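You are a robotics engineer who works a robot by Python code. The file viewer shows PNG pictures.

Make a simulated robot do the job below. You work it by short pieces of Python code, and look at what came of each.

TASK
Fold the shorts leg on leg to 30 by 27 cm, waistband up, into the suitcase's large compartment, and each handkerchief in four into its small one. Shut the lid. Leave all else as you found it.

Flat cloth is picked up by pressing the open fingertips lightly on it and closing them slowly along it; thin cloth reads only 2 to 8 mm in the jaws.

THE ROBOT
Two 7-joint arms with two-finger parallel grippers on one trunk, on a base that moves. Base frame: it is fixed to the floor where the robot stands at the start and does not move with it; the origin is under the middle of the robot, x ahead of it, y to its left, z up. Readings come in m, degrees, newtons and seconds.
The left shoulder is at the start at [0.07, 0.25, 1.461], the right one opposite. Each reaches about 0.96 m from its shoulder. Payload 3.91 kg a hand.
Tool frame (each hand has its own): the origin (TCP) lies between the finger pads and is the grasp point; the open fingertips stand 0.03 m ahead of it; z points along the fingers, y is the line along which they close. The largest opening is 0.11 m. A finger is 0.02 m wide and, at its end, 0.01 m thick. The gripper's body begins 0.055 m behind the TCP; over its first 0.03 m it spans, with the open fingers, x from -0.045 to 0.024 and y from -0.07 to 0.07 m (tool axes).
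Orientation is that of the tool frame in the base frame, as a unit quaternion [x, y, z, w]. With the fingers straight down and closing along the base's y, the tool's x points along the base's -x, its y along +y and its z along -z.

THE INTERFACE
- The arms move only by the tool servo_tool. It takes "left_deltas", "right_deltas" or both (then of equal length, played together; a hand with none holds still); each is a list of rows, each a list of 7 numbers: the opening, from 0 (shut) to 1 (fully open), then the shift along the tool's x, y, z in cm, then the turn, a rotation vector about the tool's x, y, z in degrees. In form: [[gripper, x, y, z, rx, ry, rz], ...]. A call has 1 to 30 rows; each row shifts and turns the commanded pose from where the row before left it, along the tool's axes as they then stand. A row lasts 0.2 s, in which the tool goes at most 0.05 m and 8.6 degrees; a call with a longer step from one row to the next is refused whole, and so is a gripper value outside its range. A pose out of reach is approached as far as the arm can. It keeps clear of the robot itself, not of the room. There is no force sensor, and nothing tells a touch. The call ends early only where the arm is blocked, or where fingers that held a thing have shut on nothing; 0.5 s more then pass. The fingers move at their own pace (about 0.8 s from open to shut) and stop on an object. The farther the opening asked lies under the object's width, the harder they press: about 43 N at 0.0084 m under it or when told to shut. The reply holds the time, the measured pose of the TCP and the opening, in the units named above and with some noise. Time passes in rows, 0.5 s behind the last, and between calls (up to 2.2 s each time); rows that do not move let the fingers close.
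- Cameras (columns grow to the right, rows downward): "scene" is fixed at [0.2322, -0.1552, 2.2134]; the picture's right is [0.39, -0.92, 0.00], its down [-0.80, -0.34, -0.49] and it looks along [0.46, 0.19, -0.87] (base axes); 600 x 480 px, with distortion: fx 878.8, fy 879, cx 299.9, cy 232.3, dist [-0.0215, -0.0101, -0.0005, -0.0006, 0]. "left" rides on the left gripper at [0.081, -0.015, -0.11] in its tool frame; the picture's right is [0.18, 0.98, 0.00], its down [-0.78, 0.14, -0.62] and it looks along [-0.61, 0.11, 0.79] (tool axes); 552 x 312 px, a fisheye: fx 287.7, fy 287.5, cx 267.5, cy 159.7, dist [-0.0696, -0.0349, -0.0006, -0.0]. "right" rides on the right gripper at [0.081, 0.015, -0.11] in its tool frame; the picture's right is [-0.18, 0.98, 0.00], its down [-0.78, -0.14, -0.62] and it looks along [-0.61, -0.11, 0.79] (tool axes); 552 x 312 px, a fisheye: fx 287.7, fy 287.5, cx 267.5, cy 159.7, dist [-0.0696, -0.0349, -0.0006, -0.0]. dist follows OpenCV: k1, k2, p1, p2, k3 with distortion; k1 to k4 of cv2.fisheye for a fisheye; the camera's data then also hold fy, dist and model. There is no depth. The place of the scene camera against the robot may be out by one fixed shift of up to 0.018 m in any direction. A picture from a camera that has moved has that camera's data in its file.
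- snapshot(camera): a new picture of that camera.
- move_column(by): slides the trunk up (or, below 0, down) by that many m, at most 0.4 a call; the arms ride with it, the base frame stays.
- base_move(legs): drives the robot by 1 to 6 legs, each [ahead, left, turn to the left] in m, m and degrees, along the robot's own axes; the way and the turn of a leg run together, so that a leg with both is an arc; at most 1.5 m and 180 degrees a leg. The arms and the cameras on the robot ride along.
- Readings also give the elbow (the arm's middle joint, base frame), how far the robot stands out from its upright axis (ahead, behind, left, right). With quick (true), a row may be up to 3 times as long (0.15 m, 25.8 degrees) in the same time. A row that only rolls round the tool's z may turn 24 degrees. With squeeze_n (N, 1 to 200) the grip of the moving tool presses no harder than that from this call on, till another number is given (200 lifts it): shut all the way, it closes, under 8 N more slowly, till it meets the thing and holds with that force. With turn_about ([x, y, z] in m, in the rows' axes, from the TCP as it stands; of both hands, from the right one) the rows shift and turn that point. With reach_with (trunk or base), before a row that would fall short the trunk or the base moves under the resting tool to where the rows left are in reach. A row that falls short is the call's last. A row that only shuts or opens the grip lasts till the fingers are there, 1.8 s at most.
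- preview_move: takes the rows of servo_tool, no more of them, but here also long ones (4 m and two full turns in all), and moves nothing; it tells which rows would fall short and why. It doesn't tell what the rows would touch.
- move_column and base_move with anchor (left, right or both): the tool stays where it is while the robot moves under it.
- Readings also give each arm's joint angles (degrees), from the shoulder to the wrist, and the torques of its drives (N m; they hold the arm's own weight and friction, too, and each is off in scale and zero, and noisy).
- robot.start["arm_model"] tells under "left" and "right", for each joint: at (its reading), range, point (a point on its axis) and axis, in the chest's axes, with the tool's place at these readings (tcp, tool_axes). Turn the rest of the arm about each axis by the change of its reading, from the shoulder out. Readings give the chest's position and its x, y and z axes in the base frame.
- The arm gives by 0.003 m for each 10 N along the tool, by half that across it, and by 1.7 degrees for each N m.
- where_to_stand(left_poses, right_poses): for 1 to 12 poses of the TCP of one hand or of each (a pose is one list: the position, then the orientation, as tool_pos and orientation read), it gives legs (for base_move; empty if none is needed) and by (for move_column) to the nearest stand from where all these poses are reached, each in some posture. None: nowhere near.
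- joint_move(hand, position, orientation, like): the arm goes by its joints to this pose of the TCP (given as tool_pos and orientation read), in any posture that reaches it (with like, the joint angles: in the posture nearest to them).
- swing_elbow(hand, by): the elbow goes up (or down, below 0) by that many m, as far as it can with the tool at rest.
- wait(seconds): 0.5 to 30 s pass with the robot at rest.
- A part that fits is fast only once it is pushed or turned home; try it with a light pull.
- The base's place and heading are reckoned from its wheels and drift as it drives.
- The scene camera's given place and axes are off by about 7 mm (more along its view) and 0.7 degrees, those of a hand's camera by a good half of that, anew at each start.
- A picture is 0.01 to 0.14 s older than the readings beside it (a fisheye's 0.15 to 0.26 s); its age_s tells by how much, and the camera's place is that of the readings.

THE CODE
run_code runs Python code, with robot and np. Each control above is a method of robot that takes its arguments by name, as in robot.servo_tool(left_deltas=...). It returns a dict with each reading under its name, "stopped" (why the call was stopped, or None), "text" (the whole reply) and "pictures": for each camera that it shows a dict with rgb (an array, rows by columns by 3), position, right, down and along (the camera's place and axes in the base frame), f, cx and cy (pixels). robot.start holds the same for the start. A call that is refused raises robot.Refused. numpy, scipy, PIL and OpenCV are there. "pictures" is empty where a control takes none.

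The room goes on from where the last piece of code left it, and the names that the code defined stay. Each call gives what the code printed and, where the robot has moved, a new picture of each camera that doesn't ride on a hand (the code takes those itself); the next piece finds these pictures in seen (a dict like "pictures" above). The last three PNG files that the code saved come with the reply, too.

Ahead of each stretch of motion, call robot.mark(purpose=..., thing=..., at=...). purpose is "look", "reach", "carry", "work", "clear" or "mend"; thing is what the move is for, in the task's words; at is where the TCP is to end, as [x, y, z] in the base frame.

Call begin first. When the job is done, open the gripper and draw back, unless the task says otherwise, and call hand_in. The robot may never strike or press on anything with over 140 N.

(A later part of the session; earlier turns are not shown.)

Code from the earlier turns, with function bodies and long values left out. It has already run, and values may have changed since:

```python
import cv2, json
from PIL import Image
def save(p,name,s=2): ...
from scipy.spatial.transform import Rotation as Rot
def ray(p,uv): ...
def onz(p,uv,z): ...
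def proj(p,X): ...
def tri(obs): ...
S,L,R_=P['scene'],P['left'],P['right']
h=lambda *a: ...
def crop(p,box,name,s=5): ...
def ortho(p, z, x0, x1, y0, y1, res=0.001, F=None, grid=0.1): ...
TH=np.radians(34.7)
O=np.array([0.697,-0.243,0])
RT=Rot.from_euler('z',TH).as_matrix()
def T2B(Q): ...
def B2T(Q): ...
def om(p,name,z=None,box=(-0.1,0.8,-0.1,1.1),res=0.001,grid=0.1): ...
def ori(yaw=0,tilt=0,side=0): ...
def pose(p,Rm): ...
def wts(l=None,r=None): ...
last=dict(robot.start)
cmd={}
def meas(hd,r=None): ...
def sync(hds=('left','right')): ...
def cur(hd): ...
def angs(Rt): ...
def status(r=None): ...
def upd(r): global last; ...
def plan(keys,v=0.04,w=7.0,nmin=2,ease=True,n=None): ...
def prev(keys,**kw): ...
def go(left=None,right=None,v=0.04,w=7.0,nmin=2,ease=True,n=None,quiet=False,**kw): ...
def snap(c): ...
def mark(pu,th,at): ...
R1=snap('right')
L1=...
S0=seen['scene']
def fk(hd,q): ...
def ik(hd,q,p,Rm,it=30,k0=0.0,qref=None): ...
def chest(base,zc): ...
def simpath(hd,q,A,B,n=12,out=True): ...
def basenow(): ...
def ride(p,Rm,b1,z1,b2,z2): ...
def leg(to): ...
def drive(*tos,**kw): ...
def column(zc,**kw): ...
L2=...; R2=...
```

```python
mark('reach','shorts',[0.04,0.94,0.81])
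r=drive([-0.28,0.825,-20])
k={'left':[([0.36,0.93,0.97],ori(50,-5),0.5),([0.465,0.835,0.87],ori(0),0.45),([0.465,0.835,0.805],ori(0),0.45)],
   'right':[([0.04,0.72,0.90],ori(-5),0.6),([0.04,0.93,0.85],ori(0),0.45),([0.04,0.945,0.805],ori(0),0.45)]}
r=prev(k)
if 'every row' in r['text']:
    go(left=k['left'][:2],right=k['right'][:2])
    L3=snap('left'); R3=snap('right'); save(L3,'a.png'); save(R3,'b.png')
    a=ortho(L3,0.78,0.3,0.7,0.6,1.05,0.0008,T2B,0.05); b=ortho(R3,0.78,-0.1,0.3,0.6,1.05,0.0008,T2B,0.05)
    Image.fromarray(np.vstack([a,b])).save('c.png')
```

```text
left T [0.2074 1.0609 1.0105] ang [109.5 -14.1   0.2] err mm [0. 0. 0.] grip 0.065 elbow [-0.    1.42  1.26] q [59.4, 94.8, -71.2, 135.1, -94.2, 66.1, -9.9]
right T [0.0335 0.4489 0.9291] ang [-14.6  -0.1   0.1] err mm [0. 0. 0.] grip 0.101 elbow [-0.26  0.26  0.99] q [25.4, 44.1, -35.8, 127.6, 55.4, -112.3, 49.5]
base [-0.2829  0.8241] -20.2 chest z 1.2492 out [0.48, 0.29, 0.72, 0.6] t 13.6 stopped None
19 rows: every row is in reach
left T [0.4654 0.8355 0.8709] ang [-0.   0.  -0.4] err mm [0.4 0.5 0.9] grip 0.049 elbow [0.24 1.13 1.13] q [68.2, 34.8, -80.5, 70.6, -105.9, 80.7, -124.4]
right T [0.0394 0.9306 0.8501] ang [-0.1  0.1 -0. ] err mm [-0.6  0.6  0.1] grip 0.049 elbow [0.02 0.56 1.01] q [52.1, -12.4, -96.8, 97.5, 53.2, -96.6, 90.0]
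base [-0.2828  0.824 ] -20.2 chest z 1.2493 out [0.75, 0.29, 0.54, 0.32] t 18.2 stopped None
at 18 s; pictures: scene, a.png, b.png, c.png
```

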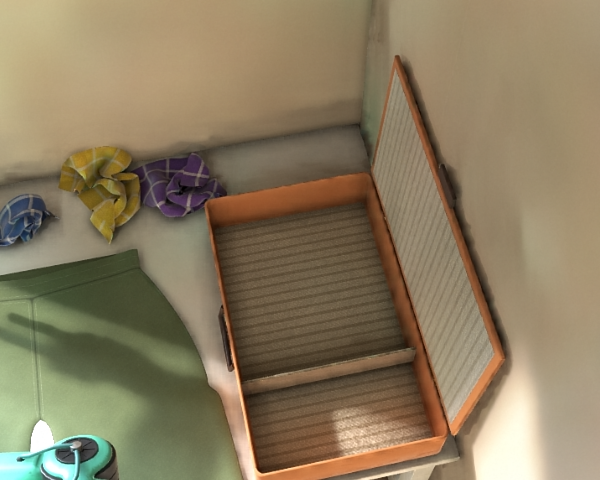

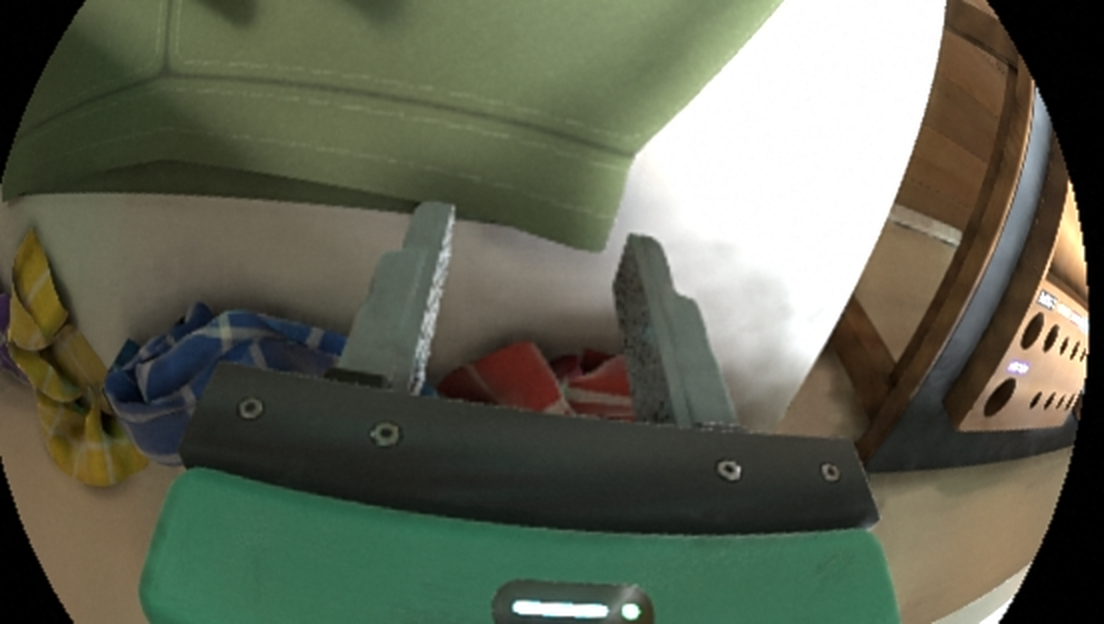

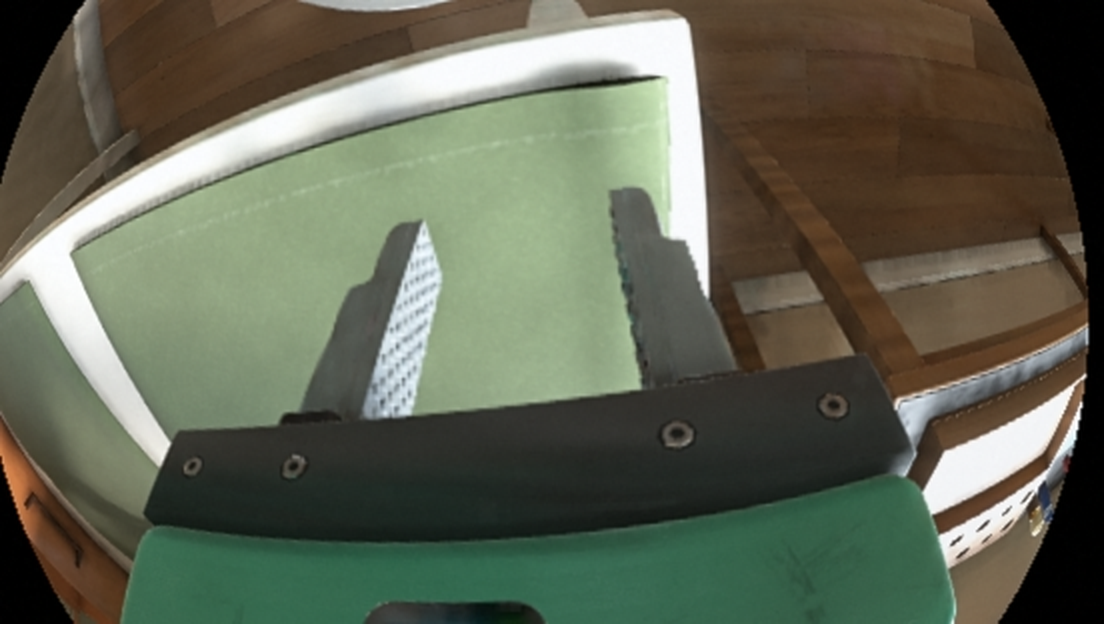

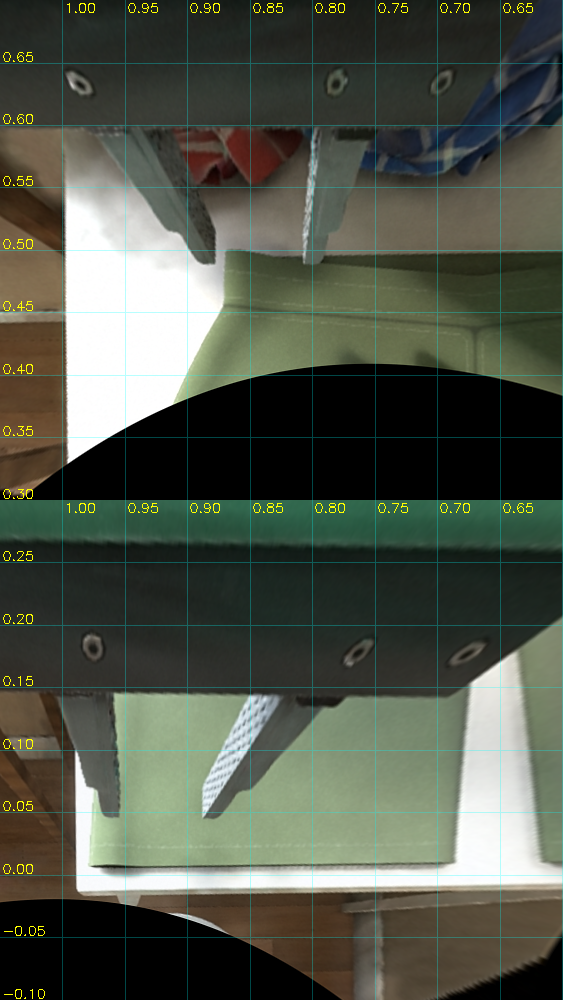

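```python
from scipy.optimize import least_squares
pics={'S':(S0,'scene',0),'L':(L,'left',0),'R':(R_,'right',0),'R1':(R1,'right',0),'L1':(L1,'left',0),'L2':(L2,'left',1),'R2':(R2,'right',1),'L3':(L3,'left',2),'R3':(R3,'right',2)}
LM={'crotch':{'S':(82,840),'L1':(424,77),'R2':(990,217),'R1':(1037,157)},
'junction':{'S':(66,598),'L':(808,116),'L1':(228,56),'L3':(165,74),'R2':(971,420)},
'waistL':{'L':(932,127),'L1':(165,213),'L3':(604,250)},
'bandL':{'L':(929,98),'L1':(190,221),'L3':(635,155)},
'waistR':{'S':(274,498),'L':(673,213),'R1':(989,359),'R':(1017,320)},
'hemLo':{'L1':(533,388),'L2':(793,282),'R3':(667,78)},
'hemLi':{'L1':(601,150),'L2':(924,13),'R3':(72,253)},
'hemRi':{'L1':(620,85),'R3':(28,281),'R1':(995,45)},
'hemRo':{'R':(873,111),'R1':(856,144),'R2':(413,113)},
'tabFL':{'L1':(546,397),'R3':(688,17)},
'tabFR':{'S':(918,914),'R':(597,293),'R1':(554,306),'R2':(84,325)},
'rimFL':{'S':(517,950),'R':(897,164),'R1':(876,197),'R2':(303,225)},
'rimBL':{'S':(413,403),'L':(571,318)},
'floorBR':{'S':(731,401),'L':(366,345)},
'notchL':{'L2':(590,105)},
}
LM.pop('notchL')
def adj(p,rv,dt,dw=np.zeros(3),yaw=0):
    q=dict(p); Rm=np.stack([p['right'],p['down'],p['along']],1)
    pos=np.array(p['position'])+Rm@dt
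    Rm=Rm@Rot.from_rotvec(np.radians(rv)).as_matrix()
    Y=Rot.from_euler('z',yaw,degrees=True).as_matrix(); c=T2B([-0.28,0.8,0])
    Rm=Y@Rm; pos=Y@(pos-c)+c+dw
    q['position']=pos; q['right'],q['down'],q['along']=Rm.T; return q
names=list(LM); pn=list(pics)
X0=np.array([tri([(pics[k][0],h(*uv)) for k,uv in LM[n].items()])[0] for n in names])
def unpack(x):
    cam={c:x[6*i:6*i+6] for i,c in enumerate(['scene','left','right'])}
    od={0:np.zeros(3),1:x[18:21],2:x[18:21]+x[21:24]}
    off=x[24:24+3*len(pn)].reshape(-1,3); X=x[24+3*len(pn):].reshape(-1,3)
    PP={k:adj(pics[k][0],cam[pics[k][1]][:3],cam[pics[k][1]][3:],off[i]+np.r_[od[pics[k][2]][:2],0],od[pics[k][2]][2]) for i,k in enumerate(pn)}
    return cam,od,off,X,PP
def res(x):
    cam,od,off,X,PP=unpack(x); r=[]
    for i,n in enumerate(names):
        for k,uv in LM[n].items(): r+=list((proj(PP[k],X[i])[0]-h(*uv))/0.8)
    r+=list(cam['scene'][:3]/0.5)+list(cam['scene'][3:]/0.011)
    for c in('left','right'): r+=list(cam[c][:3]/0.3)+list(cam[c][3:]/0.003)
    r+=list(x[18:20]/0.007)+[x[20]/0.5]+list(x[21:23]/0.003)+[x[23]/0.2]+list(off.ravel()/0.002)
    r+=[(X[names.index('tabFL'),2]-X[names.index('tabFR'),2])/0.001]
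    for n in ['crotch','junction','hemLi','hemRi','hemLo','hemRo']: r+=[(X[names.index(n),2]-X[names.index('tabFR'),2]-0.007)/0.004]
    return np.array(r)
sol=least_squares(res,np.r_[np.zeros(24+3*len(pn)),X0.ravel()],loss='soft_l1',x_scale='jac')
cam,od,off,X,PP=unpack(sol.x)
print(cam,od);print(dict(zip(pn,(off*1000).round(1).tolist())))
for i,n in enumerate(names): print(n,B2T(X[i]),{k:(proj(PP[k],X[i])[0]-h(*uv)).round(1).tolist() for k,uv in LM[n].items()})
```

```text
{'scene': array([ 0.0854, -0.3943, -0.0875,  0.014 , -0.0043, -0.0001]), 'left': array([-0.0945, -0.1075,  0.0737, -0.0009, -0.0006, -0.0047]), 'right': array([-0.3186, -0.0744, -0.4859,  0.0021, -0.    ,  0.0031])} {0: array([0., 0., 0.]), 1: array([ 0.0012,  0.0016, -0.4482]), 2: array([ 0.0011,  0.0001, -0.5106])}
{'S': [0.2, -0.2, 0.1], 'L': [0.5, -0.2, -0.0], 'R': [0.3, -0.5, 1.4], 'R1': [-0.3, 0.6, -0.5], 'L1': [-0.8, 0.2, 0.7], 'L2': [0.6, 0.2, 0.5], 'R2': [-0.4, 0.6, -0.8], 'L3': [-1.0, -1.2, -0.4], 'R3': [0.9, 0.4, -0.8]}
crotch [0.2039 0.6649 0.7828] {'S': [0.3, 0.0], 'L1': [-0.1, -0.0], 'R2': [0.5, -0.2], 'R1': [0.0, 0.3]}
junction [0.4311 0.666  0.7892] {'S': [-0.4, -0.4], 'L': [0.5, 0.2], 'L1': [0.1, -0.3], 'L3': [-0.0, -0.2], 'R2': [-1.1, -0.4]}
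waistL [0.4917 0.8585 0.7914] {'L': [-0.3, -0.2], 'L1': [-0.2, 0.4], 'L3': [-0.1, 0.0]}
bandL [0.449  0.8601 0.7939] {'L': [-0.1, 0.1], 'L1': [-0.2, -0.1], 'L3': [0.0, -0.0]}
waistR [0.4879 0.4705 0.7986] {'S': [-0.4, 0.8], 'L': [0.1, 0.4], 'R1': [-0.3, 0.7], 'R': [-0.5, 0.0]}
hemLo [0.0119 0.9752 0.7859] {'L1': [0.1, 0.3], 'L2': [-0.2, 0.1], 'R3': [-0.2, 0.0]}
hemLi [0.0145 0.6965 0.7853] {'L1': [0.1, 0.2], 'L2': [0.4, -0.5], 'R3': [0.2, -0.1]}
hemRi [0.0145 0.6258 0.7865] {'L1': [0.1, 0.1], 'R3': [0.1, 0.1], 'R1': [-0.3, -0.0]}
hemRo [0.0166 0.3454 0.7933] {'R': [-0.0, 0.3], 'R1': [-0.4, -0.7], 'R2': [0.2, 0.1]}
tabFL [-0.0069  0.9863  0.7786] {'L1': [0.1, -0.3], 'R3': [0.1, -0.0]}
tabFR [ 0.0034 -0.0044  0.7786] {'S': [-0.3, 0.9], 'R': [-0.5, 2.3], 'R1': [1.5, 0.7], 'R2': [-0.3, -0.2]}
rimFL [0.0165 0.3188 0.8771] {'S': [2.8, -0.6], 'R': [0.9, -1.3], 'R1': [0.1, -0.7], 'R2': [0.0, 0.1]}
rimBL [0.5119 0.3289 0.8845] {'S': [-0.2, -0.5], 'L': [-0.4, -0.5]}
floorBR [0.5144 0.0305 0.7849] {'S': [0.0, 0.1], 'L': [0.1, 0.1]}
at 18 s; pictures: none, as the robot has not moved
```

```python
CAM={c:cam[c].copy() for c in cam}
TH0=np.radians(35.2); O0=X[names.index('tabFR')].copy(); O0[2]=0; RT0=Rot.from_euler('z',TH0).as_matrix()
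LMT={n:(X[i]-O0)@RT0 for i,n in enumerate(names)}
for n in LMT: print(n,LMT[n])
def setframe(th,o):
    global TH,O,RT
    TH=th; O=np.array(o); RT=Rot.from_euler('z',TH).as_matrix()
c_=T2B([-0.28,0.8,0]); Yi=Rot.from_euler('z',-od[2][2],degrees=True).as_matrix()
setframe(TH0-np.radians(od[2][2]),Yi@(O0-c_-np.r_[od[2][:2],0])+c_)
ZT=0.779
def toT(p,c):
    q=adj(p,CAM[c][:3],CAM[c][3:]); o,Rm=(O0,RT0) if c=='scene' else (O,RT)
    q['position']=(q['position']-o)@Rm
    for k in('right','down','along'): q[k]=q[k]@Rm
    return q
def snap(c):
    r=robot.snapshot(camera=c); upd(r); return toT(r['pictures'][c],c)
def om(p,name=None,z=None,box=(-0.05,0.75,-0.05,1.05),res=0.001,grid=0.1):
    im=ortho(p,ZT+0.003 if z is None else z,*box,res,None,grid)
    if name: Image.fromarray(im).save(name)
    return im
def cat(ims,name,ax=1):
    H=max(i.shape[1-ax] for i in ims)
    ims=[np.pad(i,[(0,H-i.shape[0]) if ax==1 else (0,0),(0,H-i.shape[1]) if ax==0 else (0,0),(0,0)]) for i in ims]
    Image.fromarray(np.concatenate(ims,ax)).save(name)
def big(p,s=2): return cv2.resize(p['rgb'],None,fx=s,fy=s,interpolation=cv2.INTER_CUBIC)
status()
print(onz(toT(L3,'left'),[h(604,250),h(635,155)],0.792),onz(toT(R3,'right'),[h(667,78),h(668,200)],0.786))
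tq0={hd:np.array(last[hd+'_joint torques']) for hd in cmd}
```

```text
crotch [0.2064 0.6675 0.7828]
junction [0.4335 0.6666 0.7892]
waistL [0.4958 0.8586 0.7914]
bandL [0.4531 0.8606 0.7939]
waistR [0.4886 0.4706 0.7986]
hemLo [0.017  0.9795 0.7859]
hemLi [0.0173 0.7008 0.7853]
hemRi [0.0166 0.6301 0.7865]
hemRo [0.0162 0.3496 0.7933]
tabFL [-0.0017  0.9908  0.7786]
tabFR [0.     0.     0.7786]
rimFL [0.0159 0.3231 0.8771]
rimBL [0.5114 0.3288 0.8845]
floorBR [0.5113 0.0305 0.7849]
left T [0.4705 0.8286 0.8709] ang [-1.1  0.  -0.4] err mm [0.4 0.5 0.9] grip 0.049 elbow [0.25 1.12 1.13] q [68.2, 34.8, -80.5, 70.6, -105.9, 80.7, -124.4]
right T [0.0462 0.9312 0.8501] ang [-1.2  0.1 -0. ] err mm [-0.6  0.6  0.1] grip 0.049 elbow [0.02 0.56 1.01] q [52.1, -12.4, -96.8, 97.5, 53.2, -96.6, 90.0]
base [-0.2778  0.8303] -21.2 chest z 1.2493 out [0.75, 0.29, 0.54, 0.32] t 18.2 stopped None
[[0.4972 0.8591 0.792 ]
 [0.4555 0.8616 0.792 ]] [[0.0162 0.98   0.786 ]
 [0.0597 0.9758 0.786 ]]
at 18 s; pictures: none, as the robot has not moved
```

```python
mark('reach','shorts',[0.472,0.826,0.81])
r=go(left=[([0.472,0.826,0.828],ori(0),0.45),([0.472,0.826,0.811],ori(0),0.45)],right=[([0.04,0.943,0.828],ori(0),0.45),([0.04,0.943,0.811],ori(0),0.45)],v=0.015)
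for hd in cmd: print(hd,np.array(last[hd+'_joint torques'])-tq0[hd])
a=snap('left'); b=snap('right'); cat([big(a),big(b)],'a.png',0)
```

```text
left T [0.4722 0.8265 0.8155] ang [-0.3  0.  -0.3] err mm [0.2 0.5 4.5] grip 0.049 elbow [0.24 1.11 1.1 ] q [64.7, 31.7, -81.7, 64.2, -107.3, 75.8, -126.1]
right T [0.0384 0.9431 0.8138] ang [-0.1  0.1 -0. ] err mm [-1.6  0.1  2.8] grip 0.049 elbow [0.01 0.57 1.  ] q [50.0, -13.6, -100.5, 93.4, 51.1, -92.7, 88.8]
base [-0.2778  0.8303] -21.2 chest z 1.25 out [0.75, 0.29, 0.52, 0.32] t 19.7 stopped None
left [-4.39 -1.7  -3.26 -0.7   0.08 -0.15  0.02]
right [-3.27  0.75 -2.07 -1.36  0.36  0.24 -0.16]
at 20 s; pictures: scene, a.png
```

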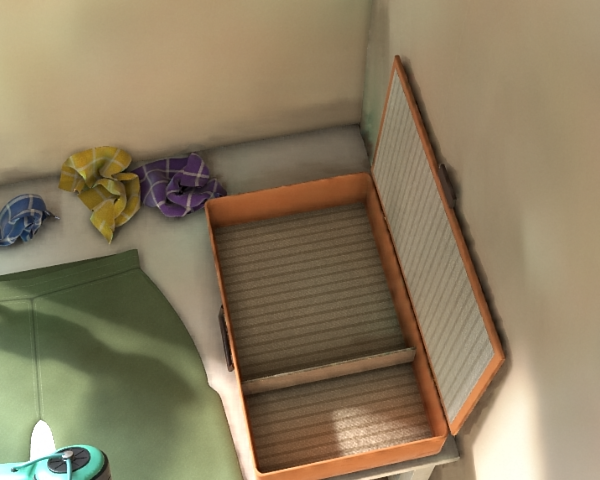

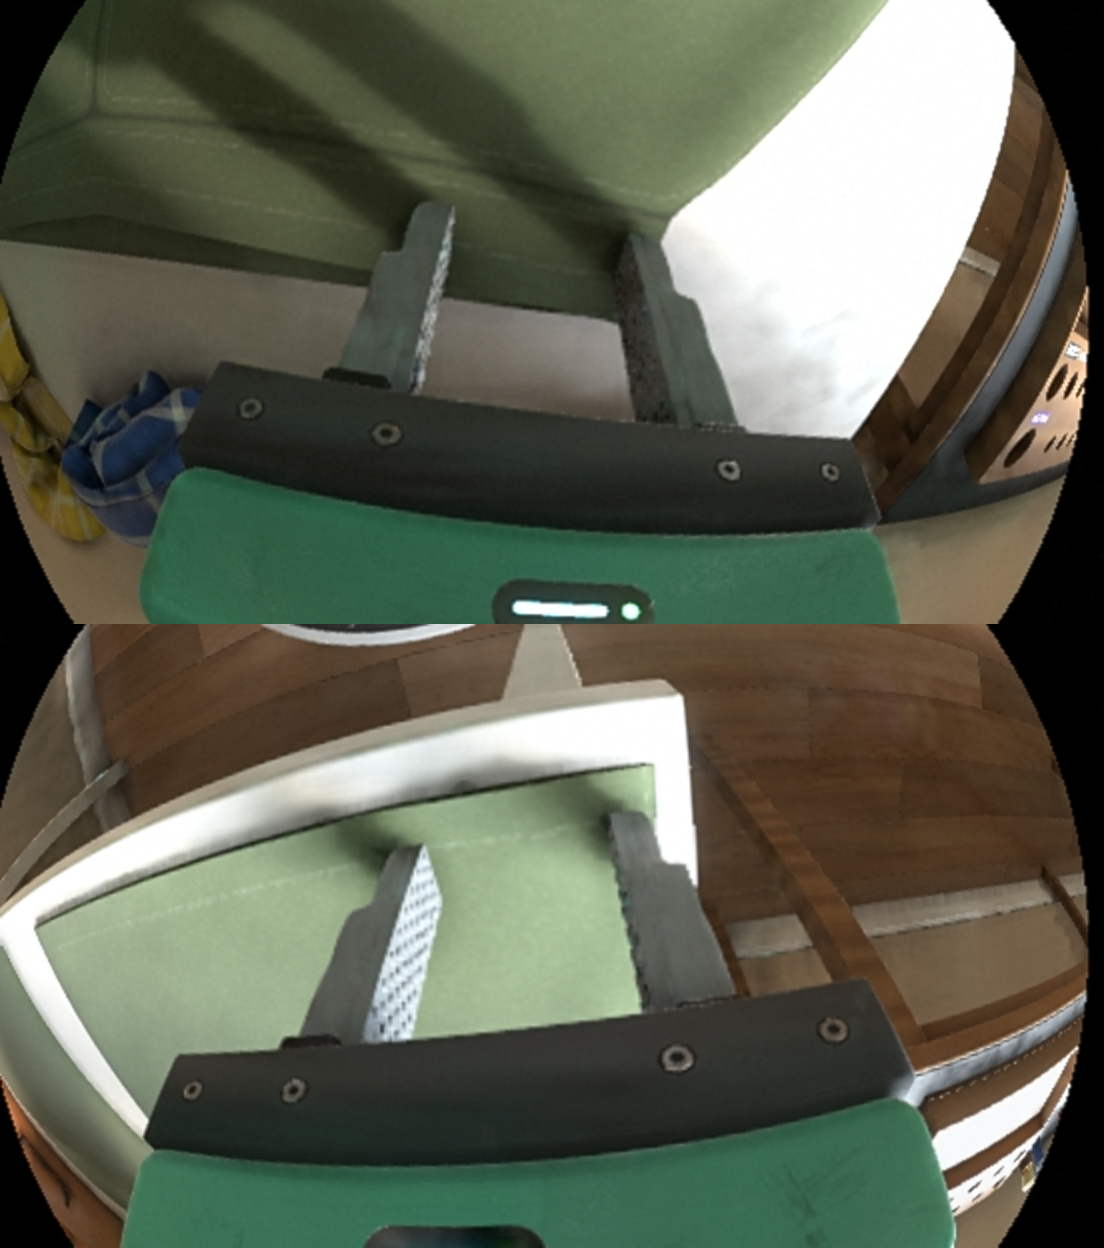

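```python
def grip(hds,g1,n=8,hold=2,**kw):
    rows={}
    for hd in hds:
        g0=cmd[hd][2]; rows[hd+'_deltas']=[[float(g),0,0,0,0,0,0] for g in list(np.linspace(g0,g1,n+1)[1:])+[g1]*hold]
    r=upd(robot.servo_tool(**rows,**kw))
    for hd in hds: cmd[hd][2]=g1
    if r['stopped']: print('STOPPED',r['stopped'])
    return r
mark('work','shorts',[0.472,0.826,0.81])
grip(['left','right'],0.0,n=8,hold=1); status()
a=snap('left'); b=snap('right'); cat([big(a),big(b)],'a.png',0)
```

```text
left T [0.4722 0.8244 0.8163] ang [-0.2  0.1 -0.5] err mm [ 0.2 -1.6  5.3] grip 0.0065 elbow [0.24 1.11 1.1 ] q [64.7, 31.7, -81.6, 64.2, -107.2, 75.6, -126.1]
right T [0.039  0.9431 0.8146] ang [-0.1  0.3 -0.3] err mm [-1.   0.1  3.6] grip 0.006 elbow [0.01 0.58 1.  ] q [50.1, -13.8, -100.5, 93.2, 51.1, -92.9, 88.6]
base [-0.2778  0.8303] -21.2 chest z 1.2497 out [0.75, 0.29, 0.52, 0.32] t 26.7 stopped None
at 27 s; pictures: scene, a.png
```

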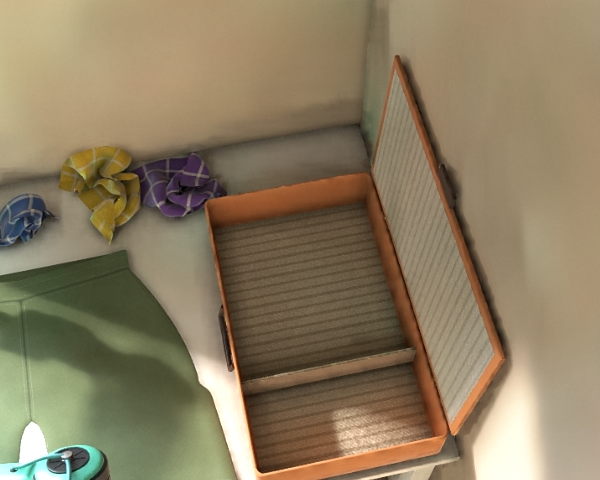

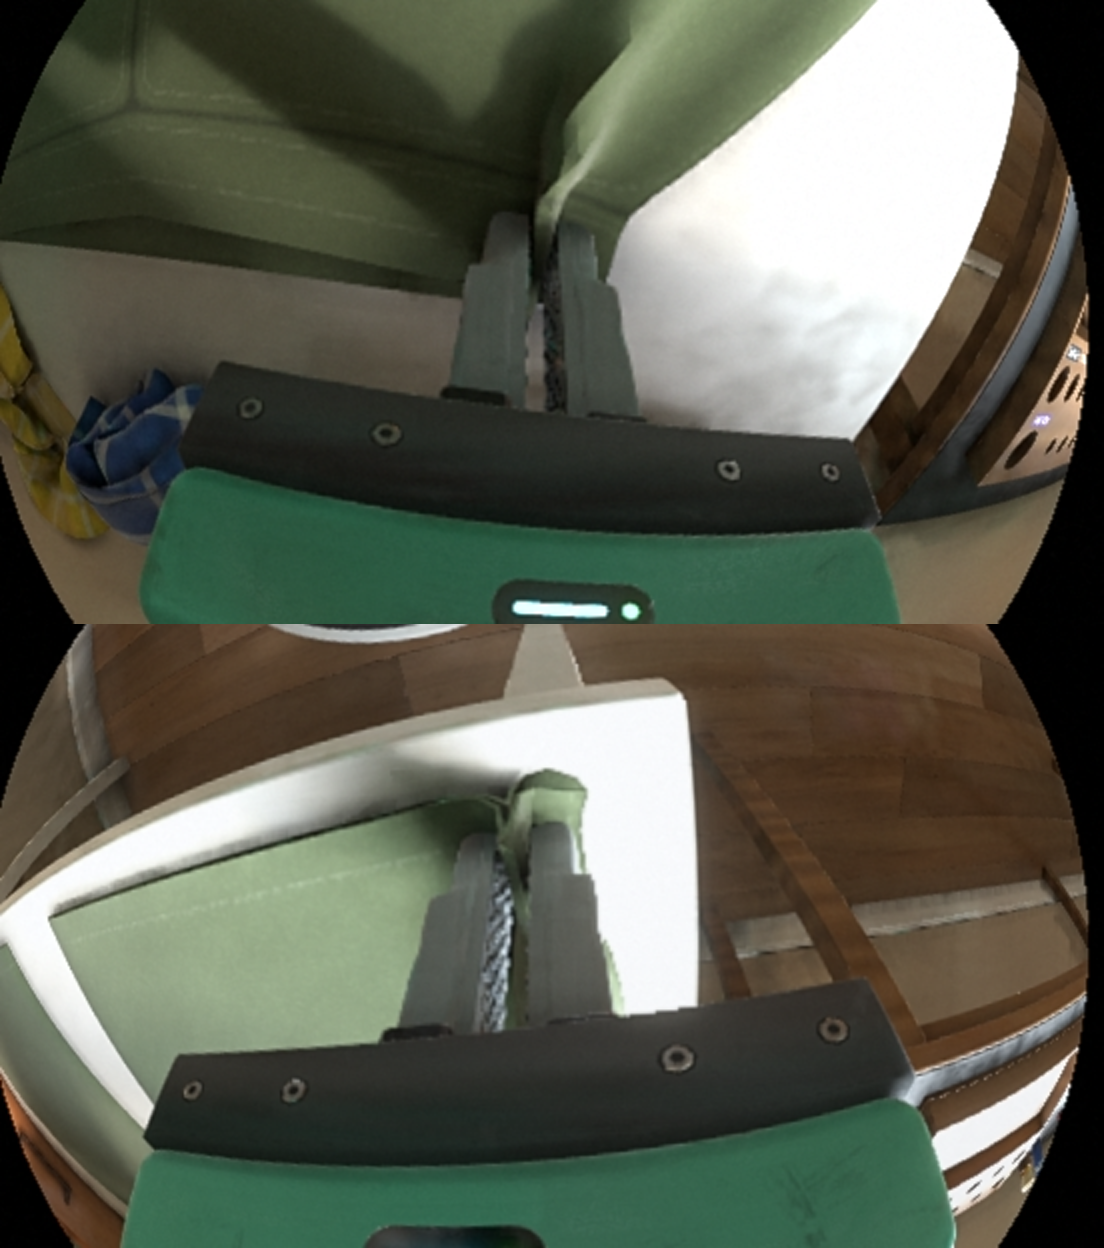

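```python
S1=snap('scene'); om(S1,'b.png',box=(0,0.6,0.25,0.8),z=0.787,res=0.0008,grid=0.05)
vc=0.687; z0=0.815
th=np.radians([20,45,70,95,120,145,162])
def arc(u,r,i,t,hs=0.85): 
    sl=1-0.08*np.sin(t)
    return [u,vc+r*sl*np.cos(t),z0+hs*r*np.sin(t)+0.012*(t/np.pi)]
kl=[(arc(0.472,0.137,i,t),ori(0,18*t/np.pi,-6*t/np.pi),0) for i,t in enumerate(th)]
kr=[(arc(0.04,0.254,i,t),ori(0,0,0),0) for i,t in enumerate(th)]
kl2=[([0.472,0.552,0.83],ori(0,18,-6),0)]; kr2=[([0.04,0.436,0.83],ori(0),0)]
r=prev({'left':kl+kl2,'right':kr+kr2},v=0.03)
```

```text
26 rows: every row is in reach
at 27 s; pictures: scene, b.png
```

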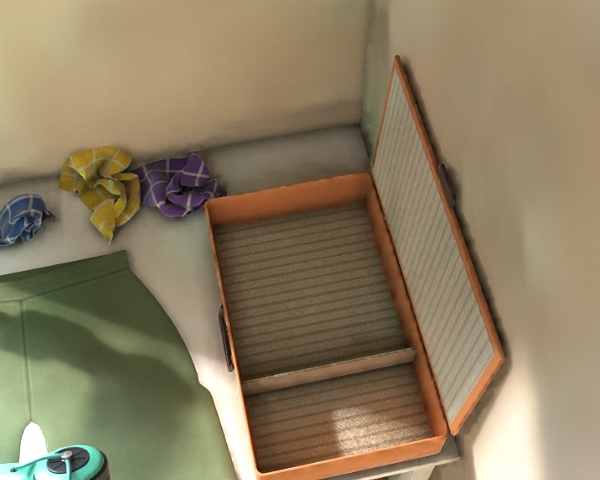

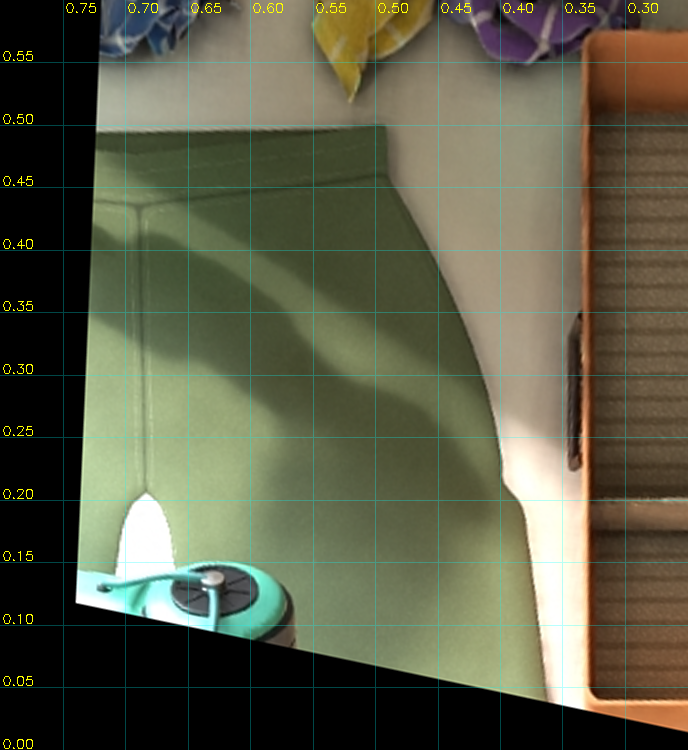

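```python
kr=[(np.array(arc(0.04,0.254,i,t))-[0,0.009*t/np.pi,0],ori(0,0,0),0) for i,t in enumerate(th)]
mark('work','shorts',[0.04,0.43,0.83])
go(left=kl,right=kr,v=0.028)
a=snap('left'); b=snap('right'); cat([big(a),big(b)],'a.png',0)
S1=snap('scene'); save(S1,'b.png')
```

```text
left T [0.4706 0.5579 0.8619] ang [-0.  16.  -5.2] err mm [-1.4 -2.   0.1] grip 0.006 elbow [0.23 0.89 1.12] q [71.4, 0.4, -85.0, 40.3, -118.6, 66.9, -113.9]
right T [0.0387 0.4416 0.8935] ang [ 0.2  0.6 -0.1] err mm [-1.3 -1.7  1. ] grip 0.0035 elbow [-0.23  0.19  1.15] q [65.4, 58.2, -89.8, 124.5, 66.5, -80.1, 47.0]
base [-0.2778  0.8303] -21.2 chest z 1.2494 out [0.82, 0.29, 0.31, 0.65] t 32.6 stopped None
at 33 s; pictures: scene, a.png, b.png
```

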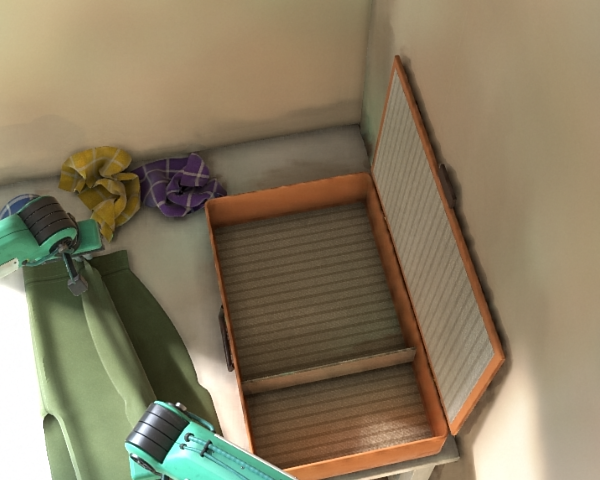

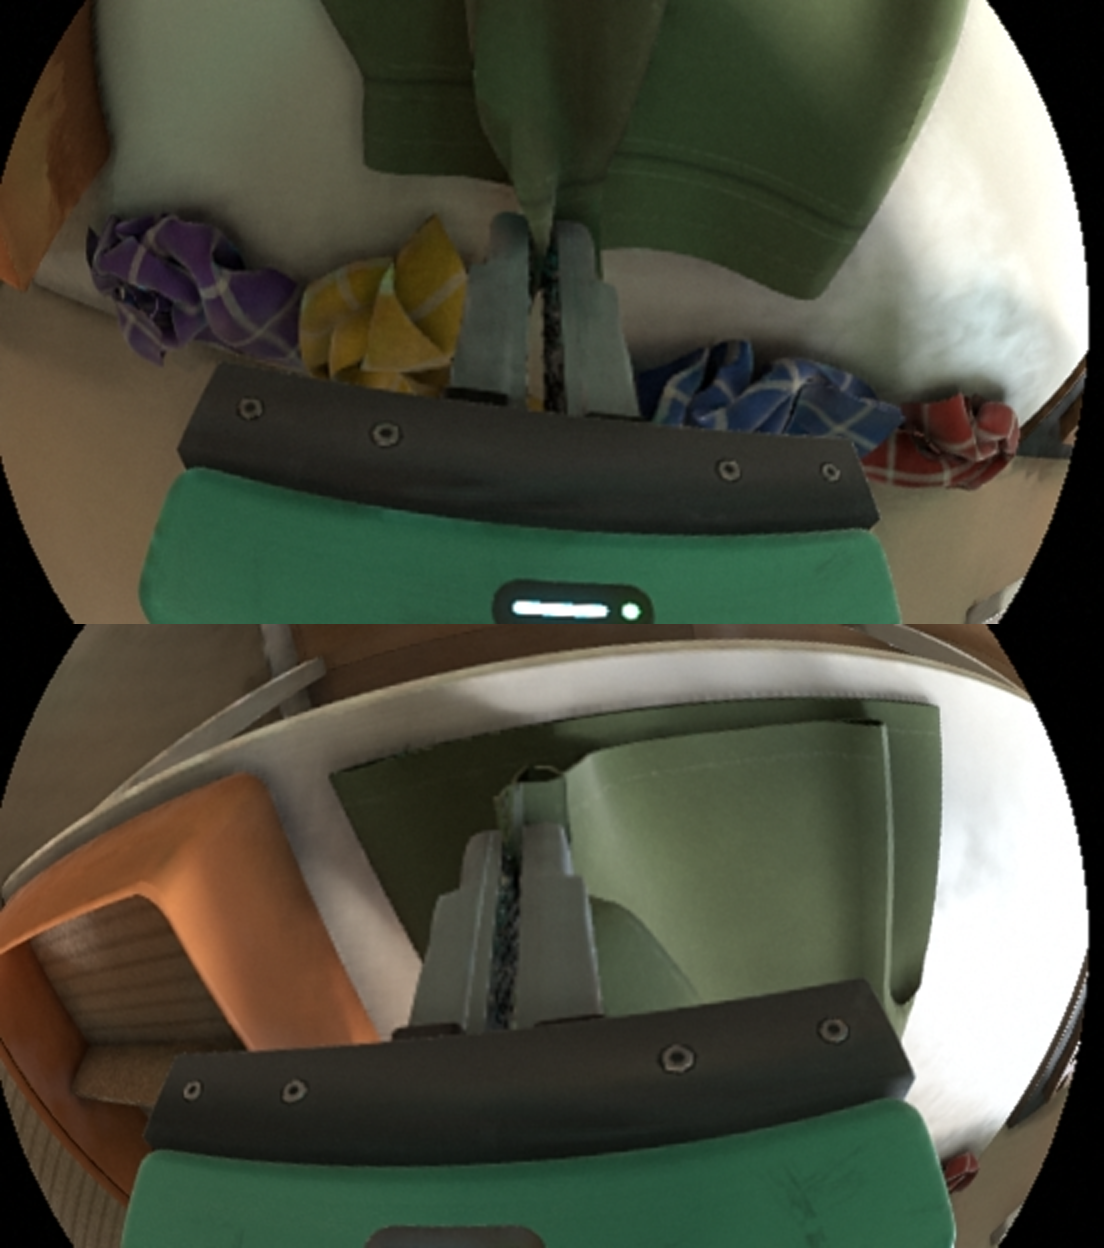

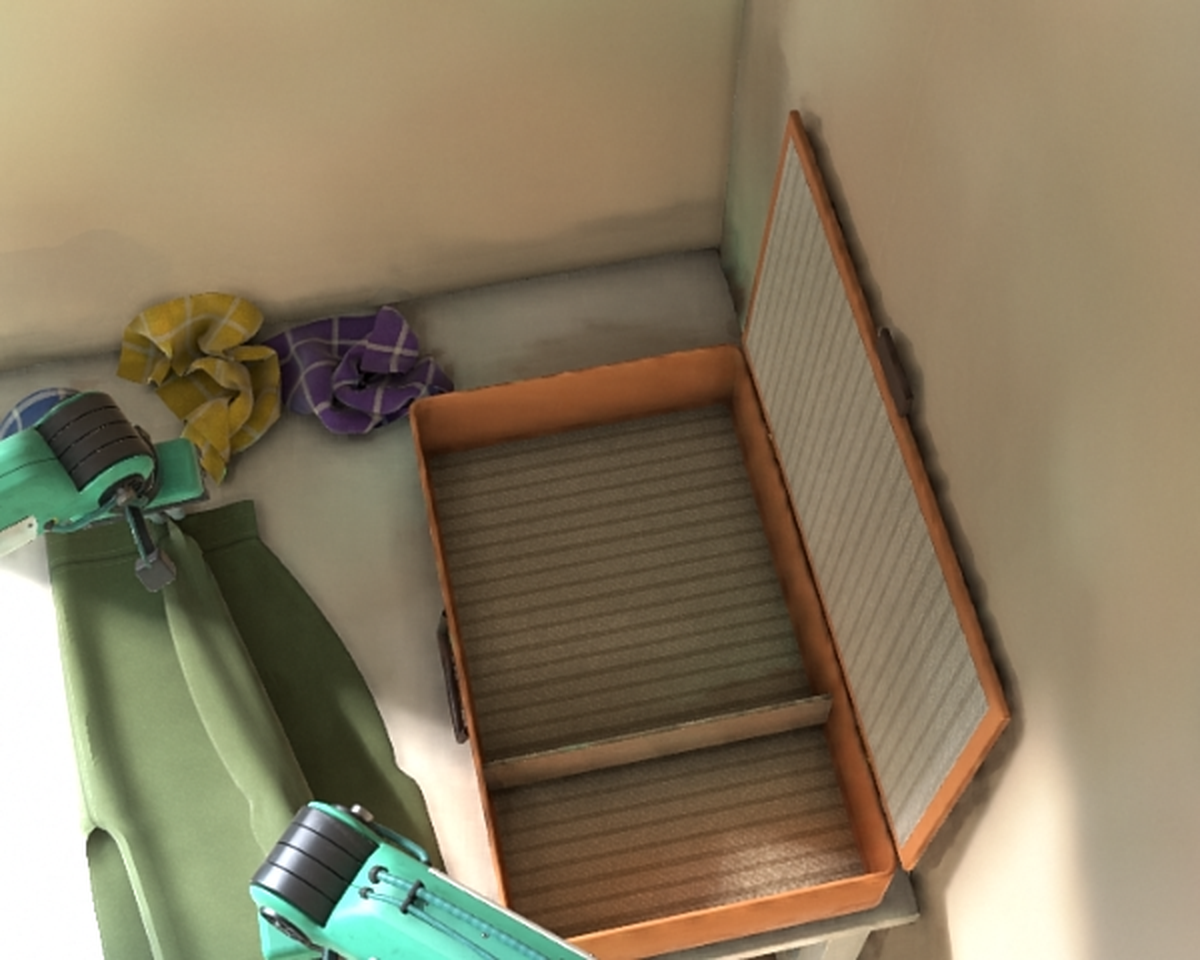

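```python
box=(-0.03,0.56,0.28,0.76)
cat([om(S1,z=0.795,box=box,res=0.0007,grid=0.05),om(b,z=0.793,box=box,res=0.0007,grid=0.05)],'a.png')
crop(b,(230,20,500,220),'b.png',5)
om(a,'c.png',z=0.795,box=(0.3,0.6,0.4,0.8),res=0.0005,grid=0.05);
```

```text
at 33 s; pictures: a.png, b.png, c.png
```

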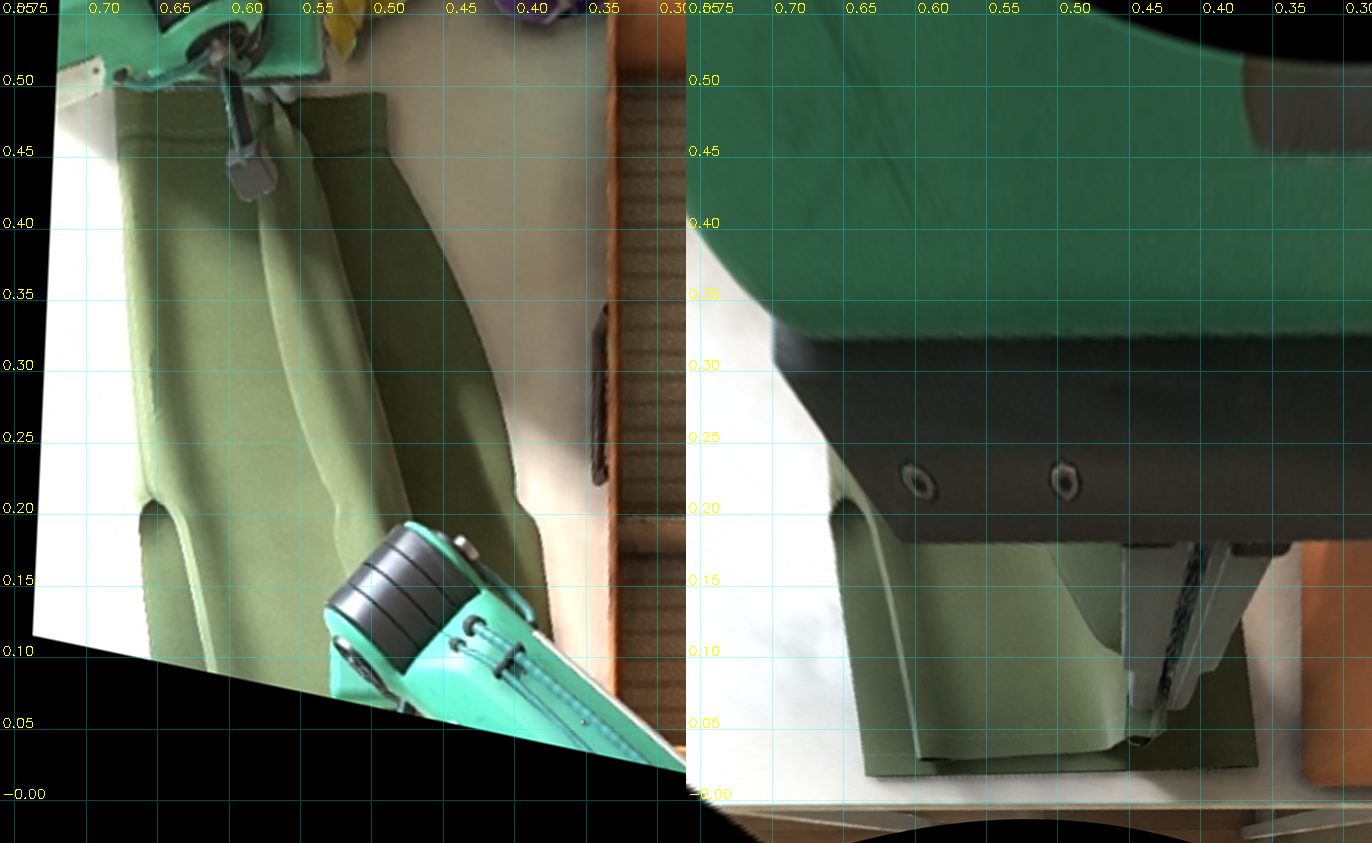

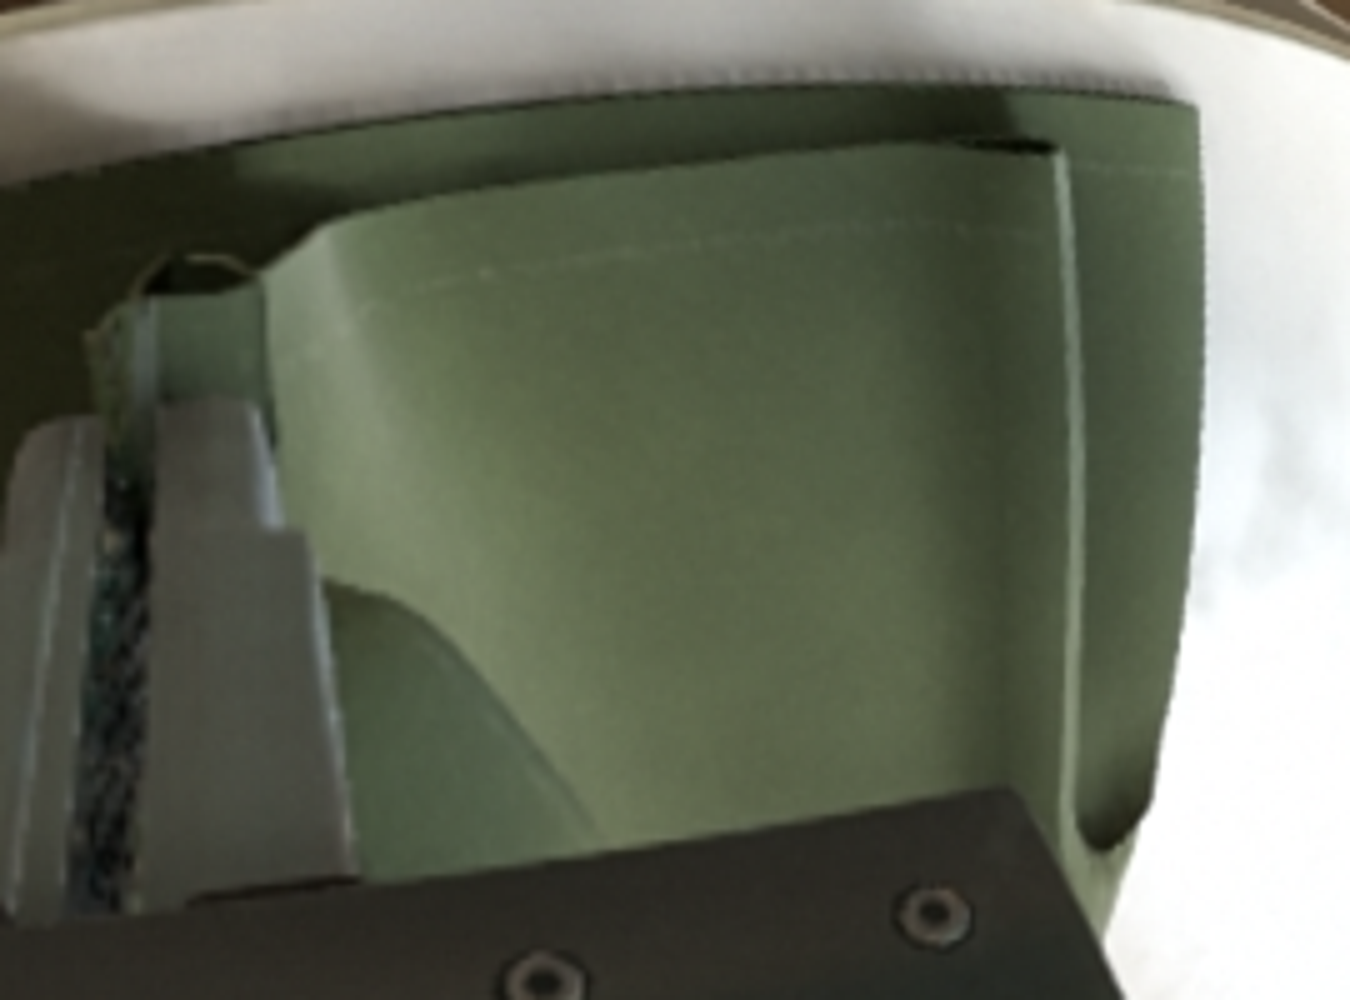

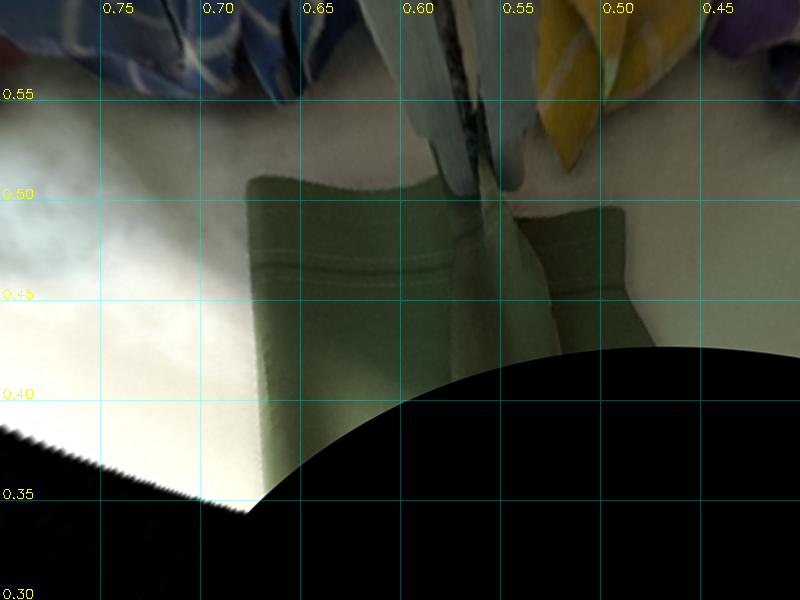

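```python
hr=[(0.52,0.15),(0.62,0.21),(0.695,0.228),(0.61,0.17),(0.53,0.10),(0.468,0.042),(0.445,0.018)]
hl=[(0.60,0.085),(0.655,0.11),(0.70,0.118),(0.655,0.09),(0.615,0.06),(0.585,0.035),(0.572,0.02)]
kr=[([0.034,v,z0+hh],ori(0),0) for v,hh in hr]
kl=[([0.466,v,z0+hh],ori(0,15,-4),0) for v,hh in hl]
r=prev({'left':kl,'right':kr},v=0.03)
if 'every row' in r['text']:
    mark('mend','shorts',[0.034,0.445,0.833])
    go(left=kl,right=kr,v=0.03)
    a=snap('left'); b=snap('right'); cat([big(a),big(b)],'a.png',0)
    S1=snap('scene')
    cat([om(S1,z=0.795,box=box,res=0.0007,grid=0.05),om(b,z=0.793,box=box,res=0.0007,grid=0.05)],'b.png')
```

```text
23 rows: every row is in reach
left T [0.4649 0.5696 0.8354] ang [-0.  15.1 -4.2] err mm [-1.1 -2.4  0.4] grip 0.006 elbow [0.22 0.89 1.11] q [69.4, 0.8, -85.3, 39.8, -119.1, 66.3, -114.3]
right T [0.0332 0.4435 0.834 ] ang [0.3 0.6 0. ] err mm [-0.8 -1.5  1. ] grip 0.0035 elbow [-0.22  0.2   1.14] q [63.5, 56.4, -97.1, 120.3, 61.0, -72.7, 47.9]
base [-0.2778  0.8303] -21.2 chest z 1.25 out [0.82, 0.29, 0.31, 0.65] t 37.8 stopped None
at 38 s; pictures: scene, a.png, b.png
```

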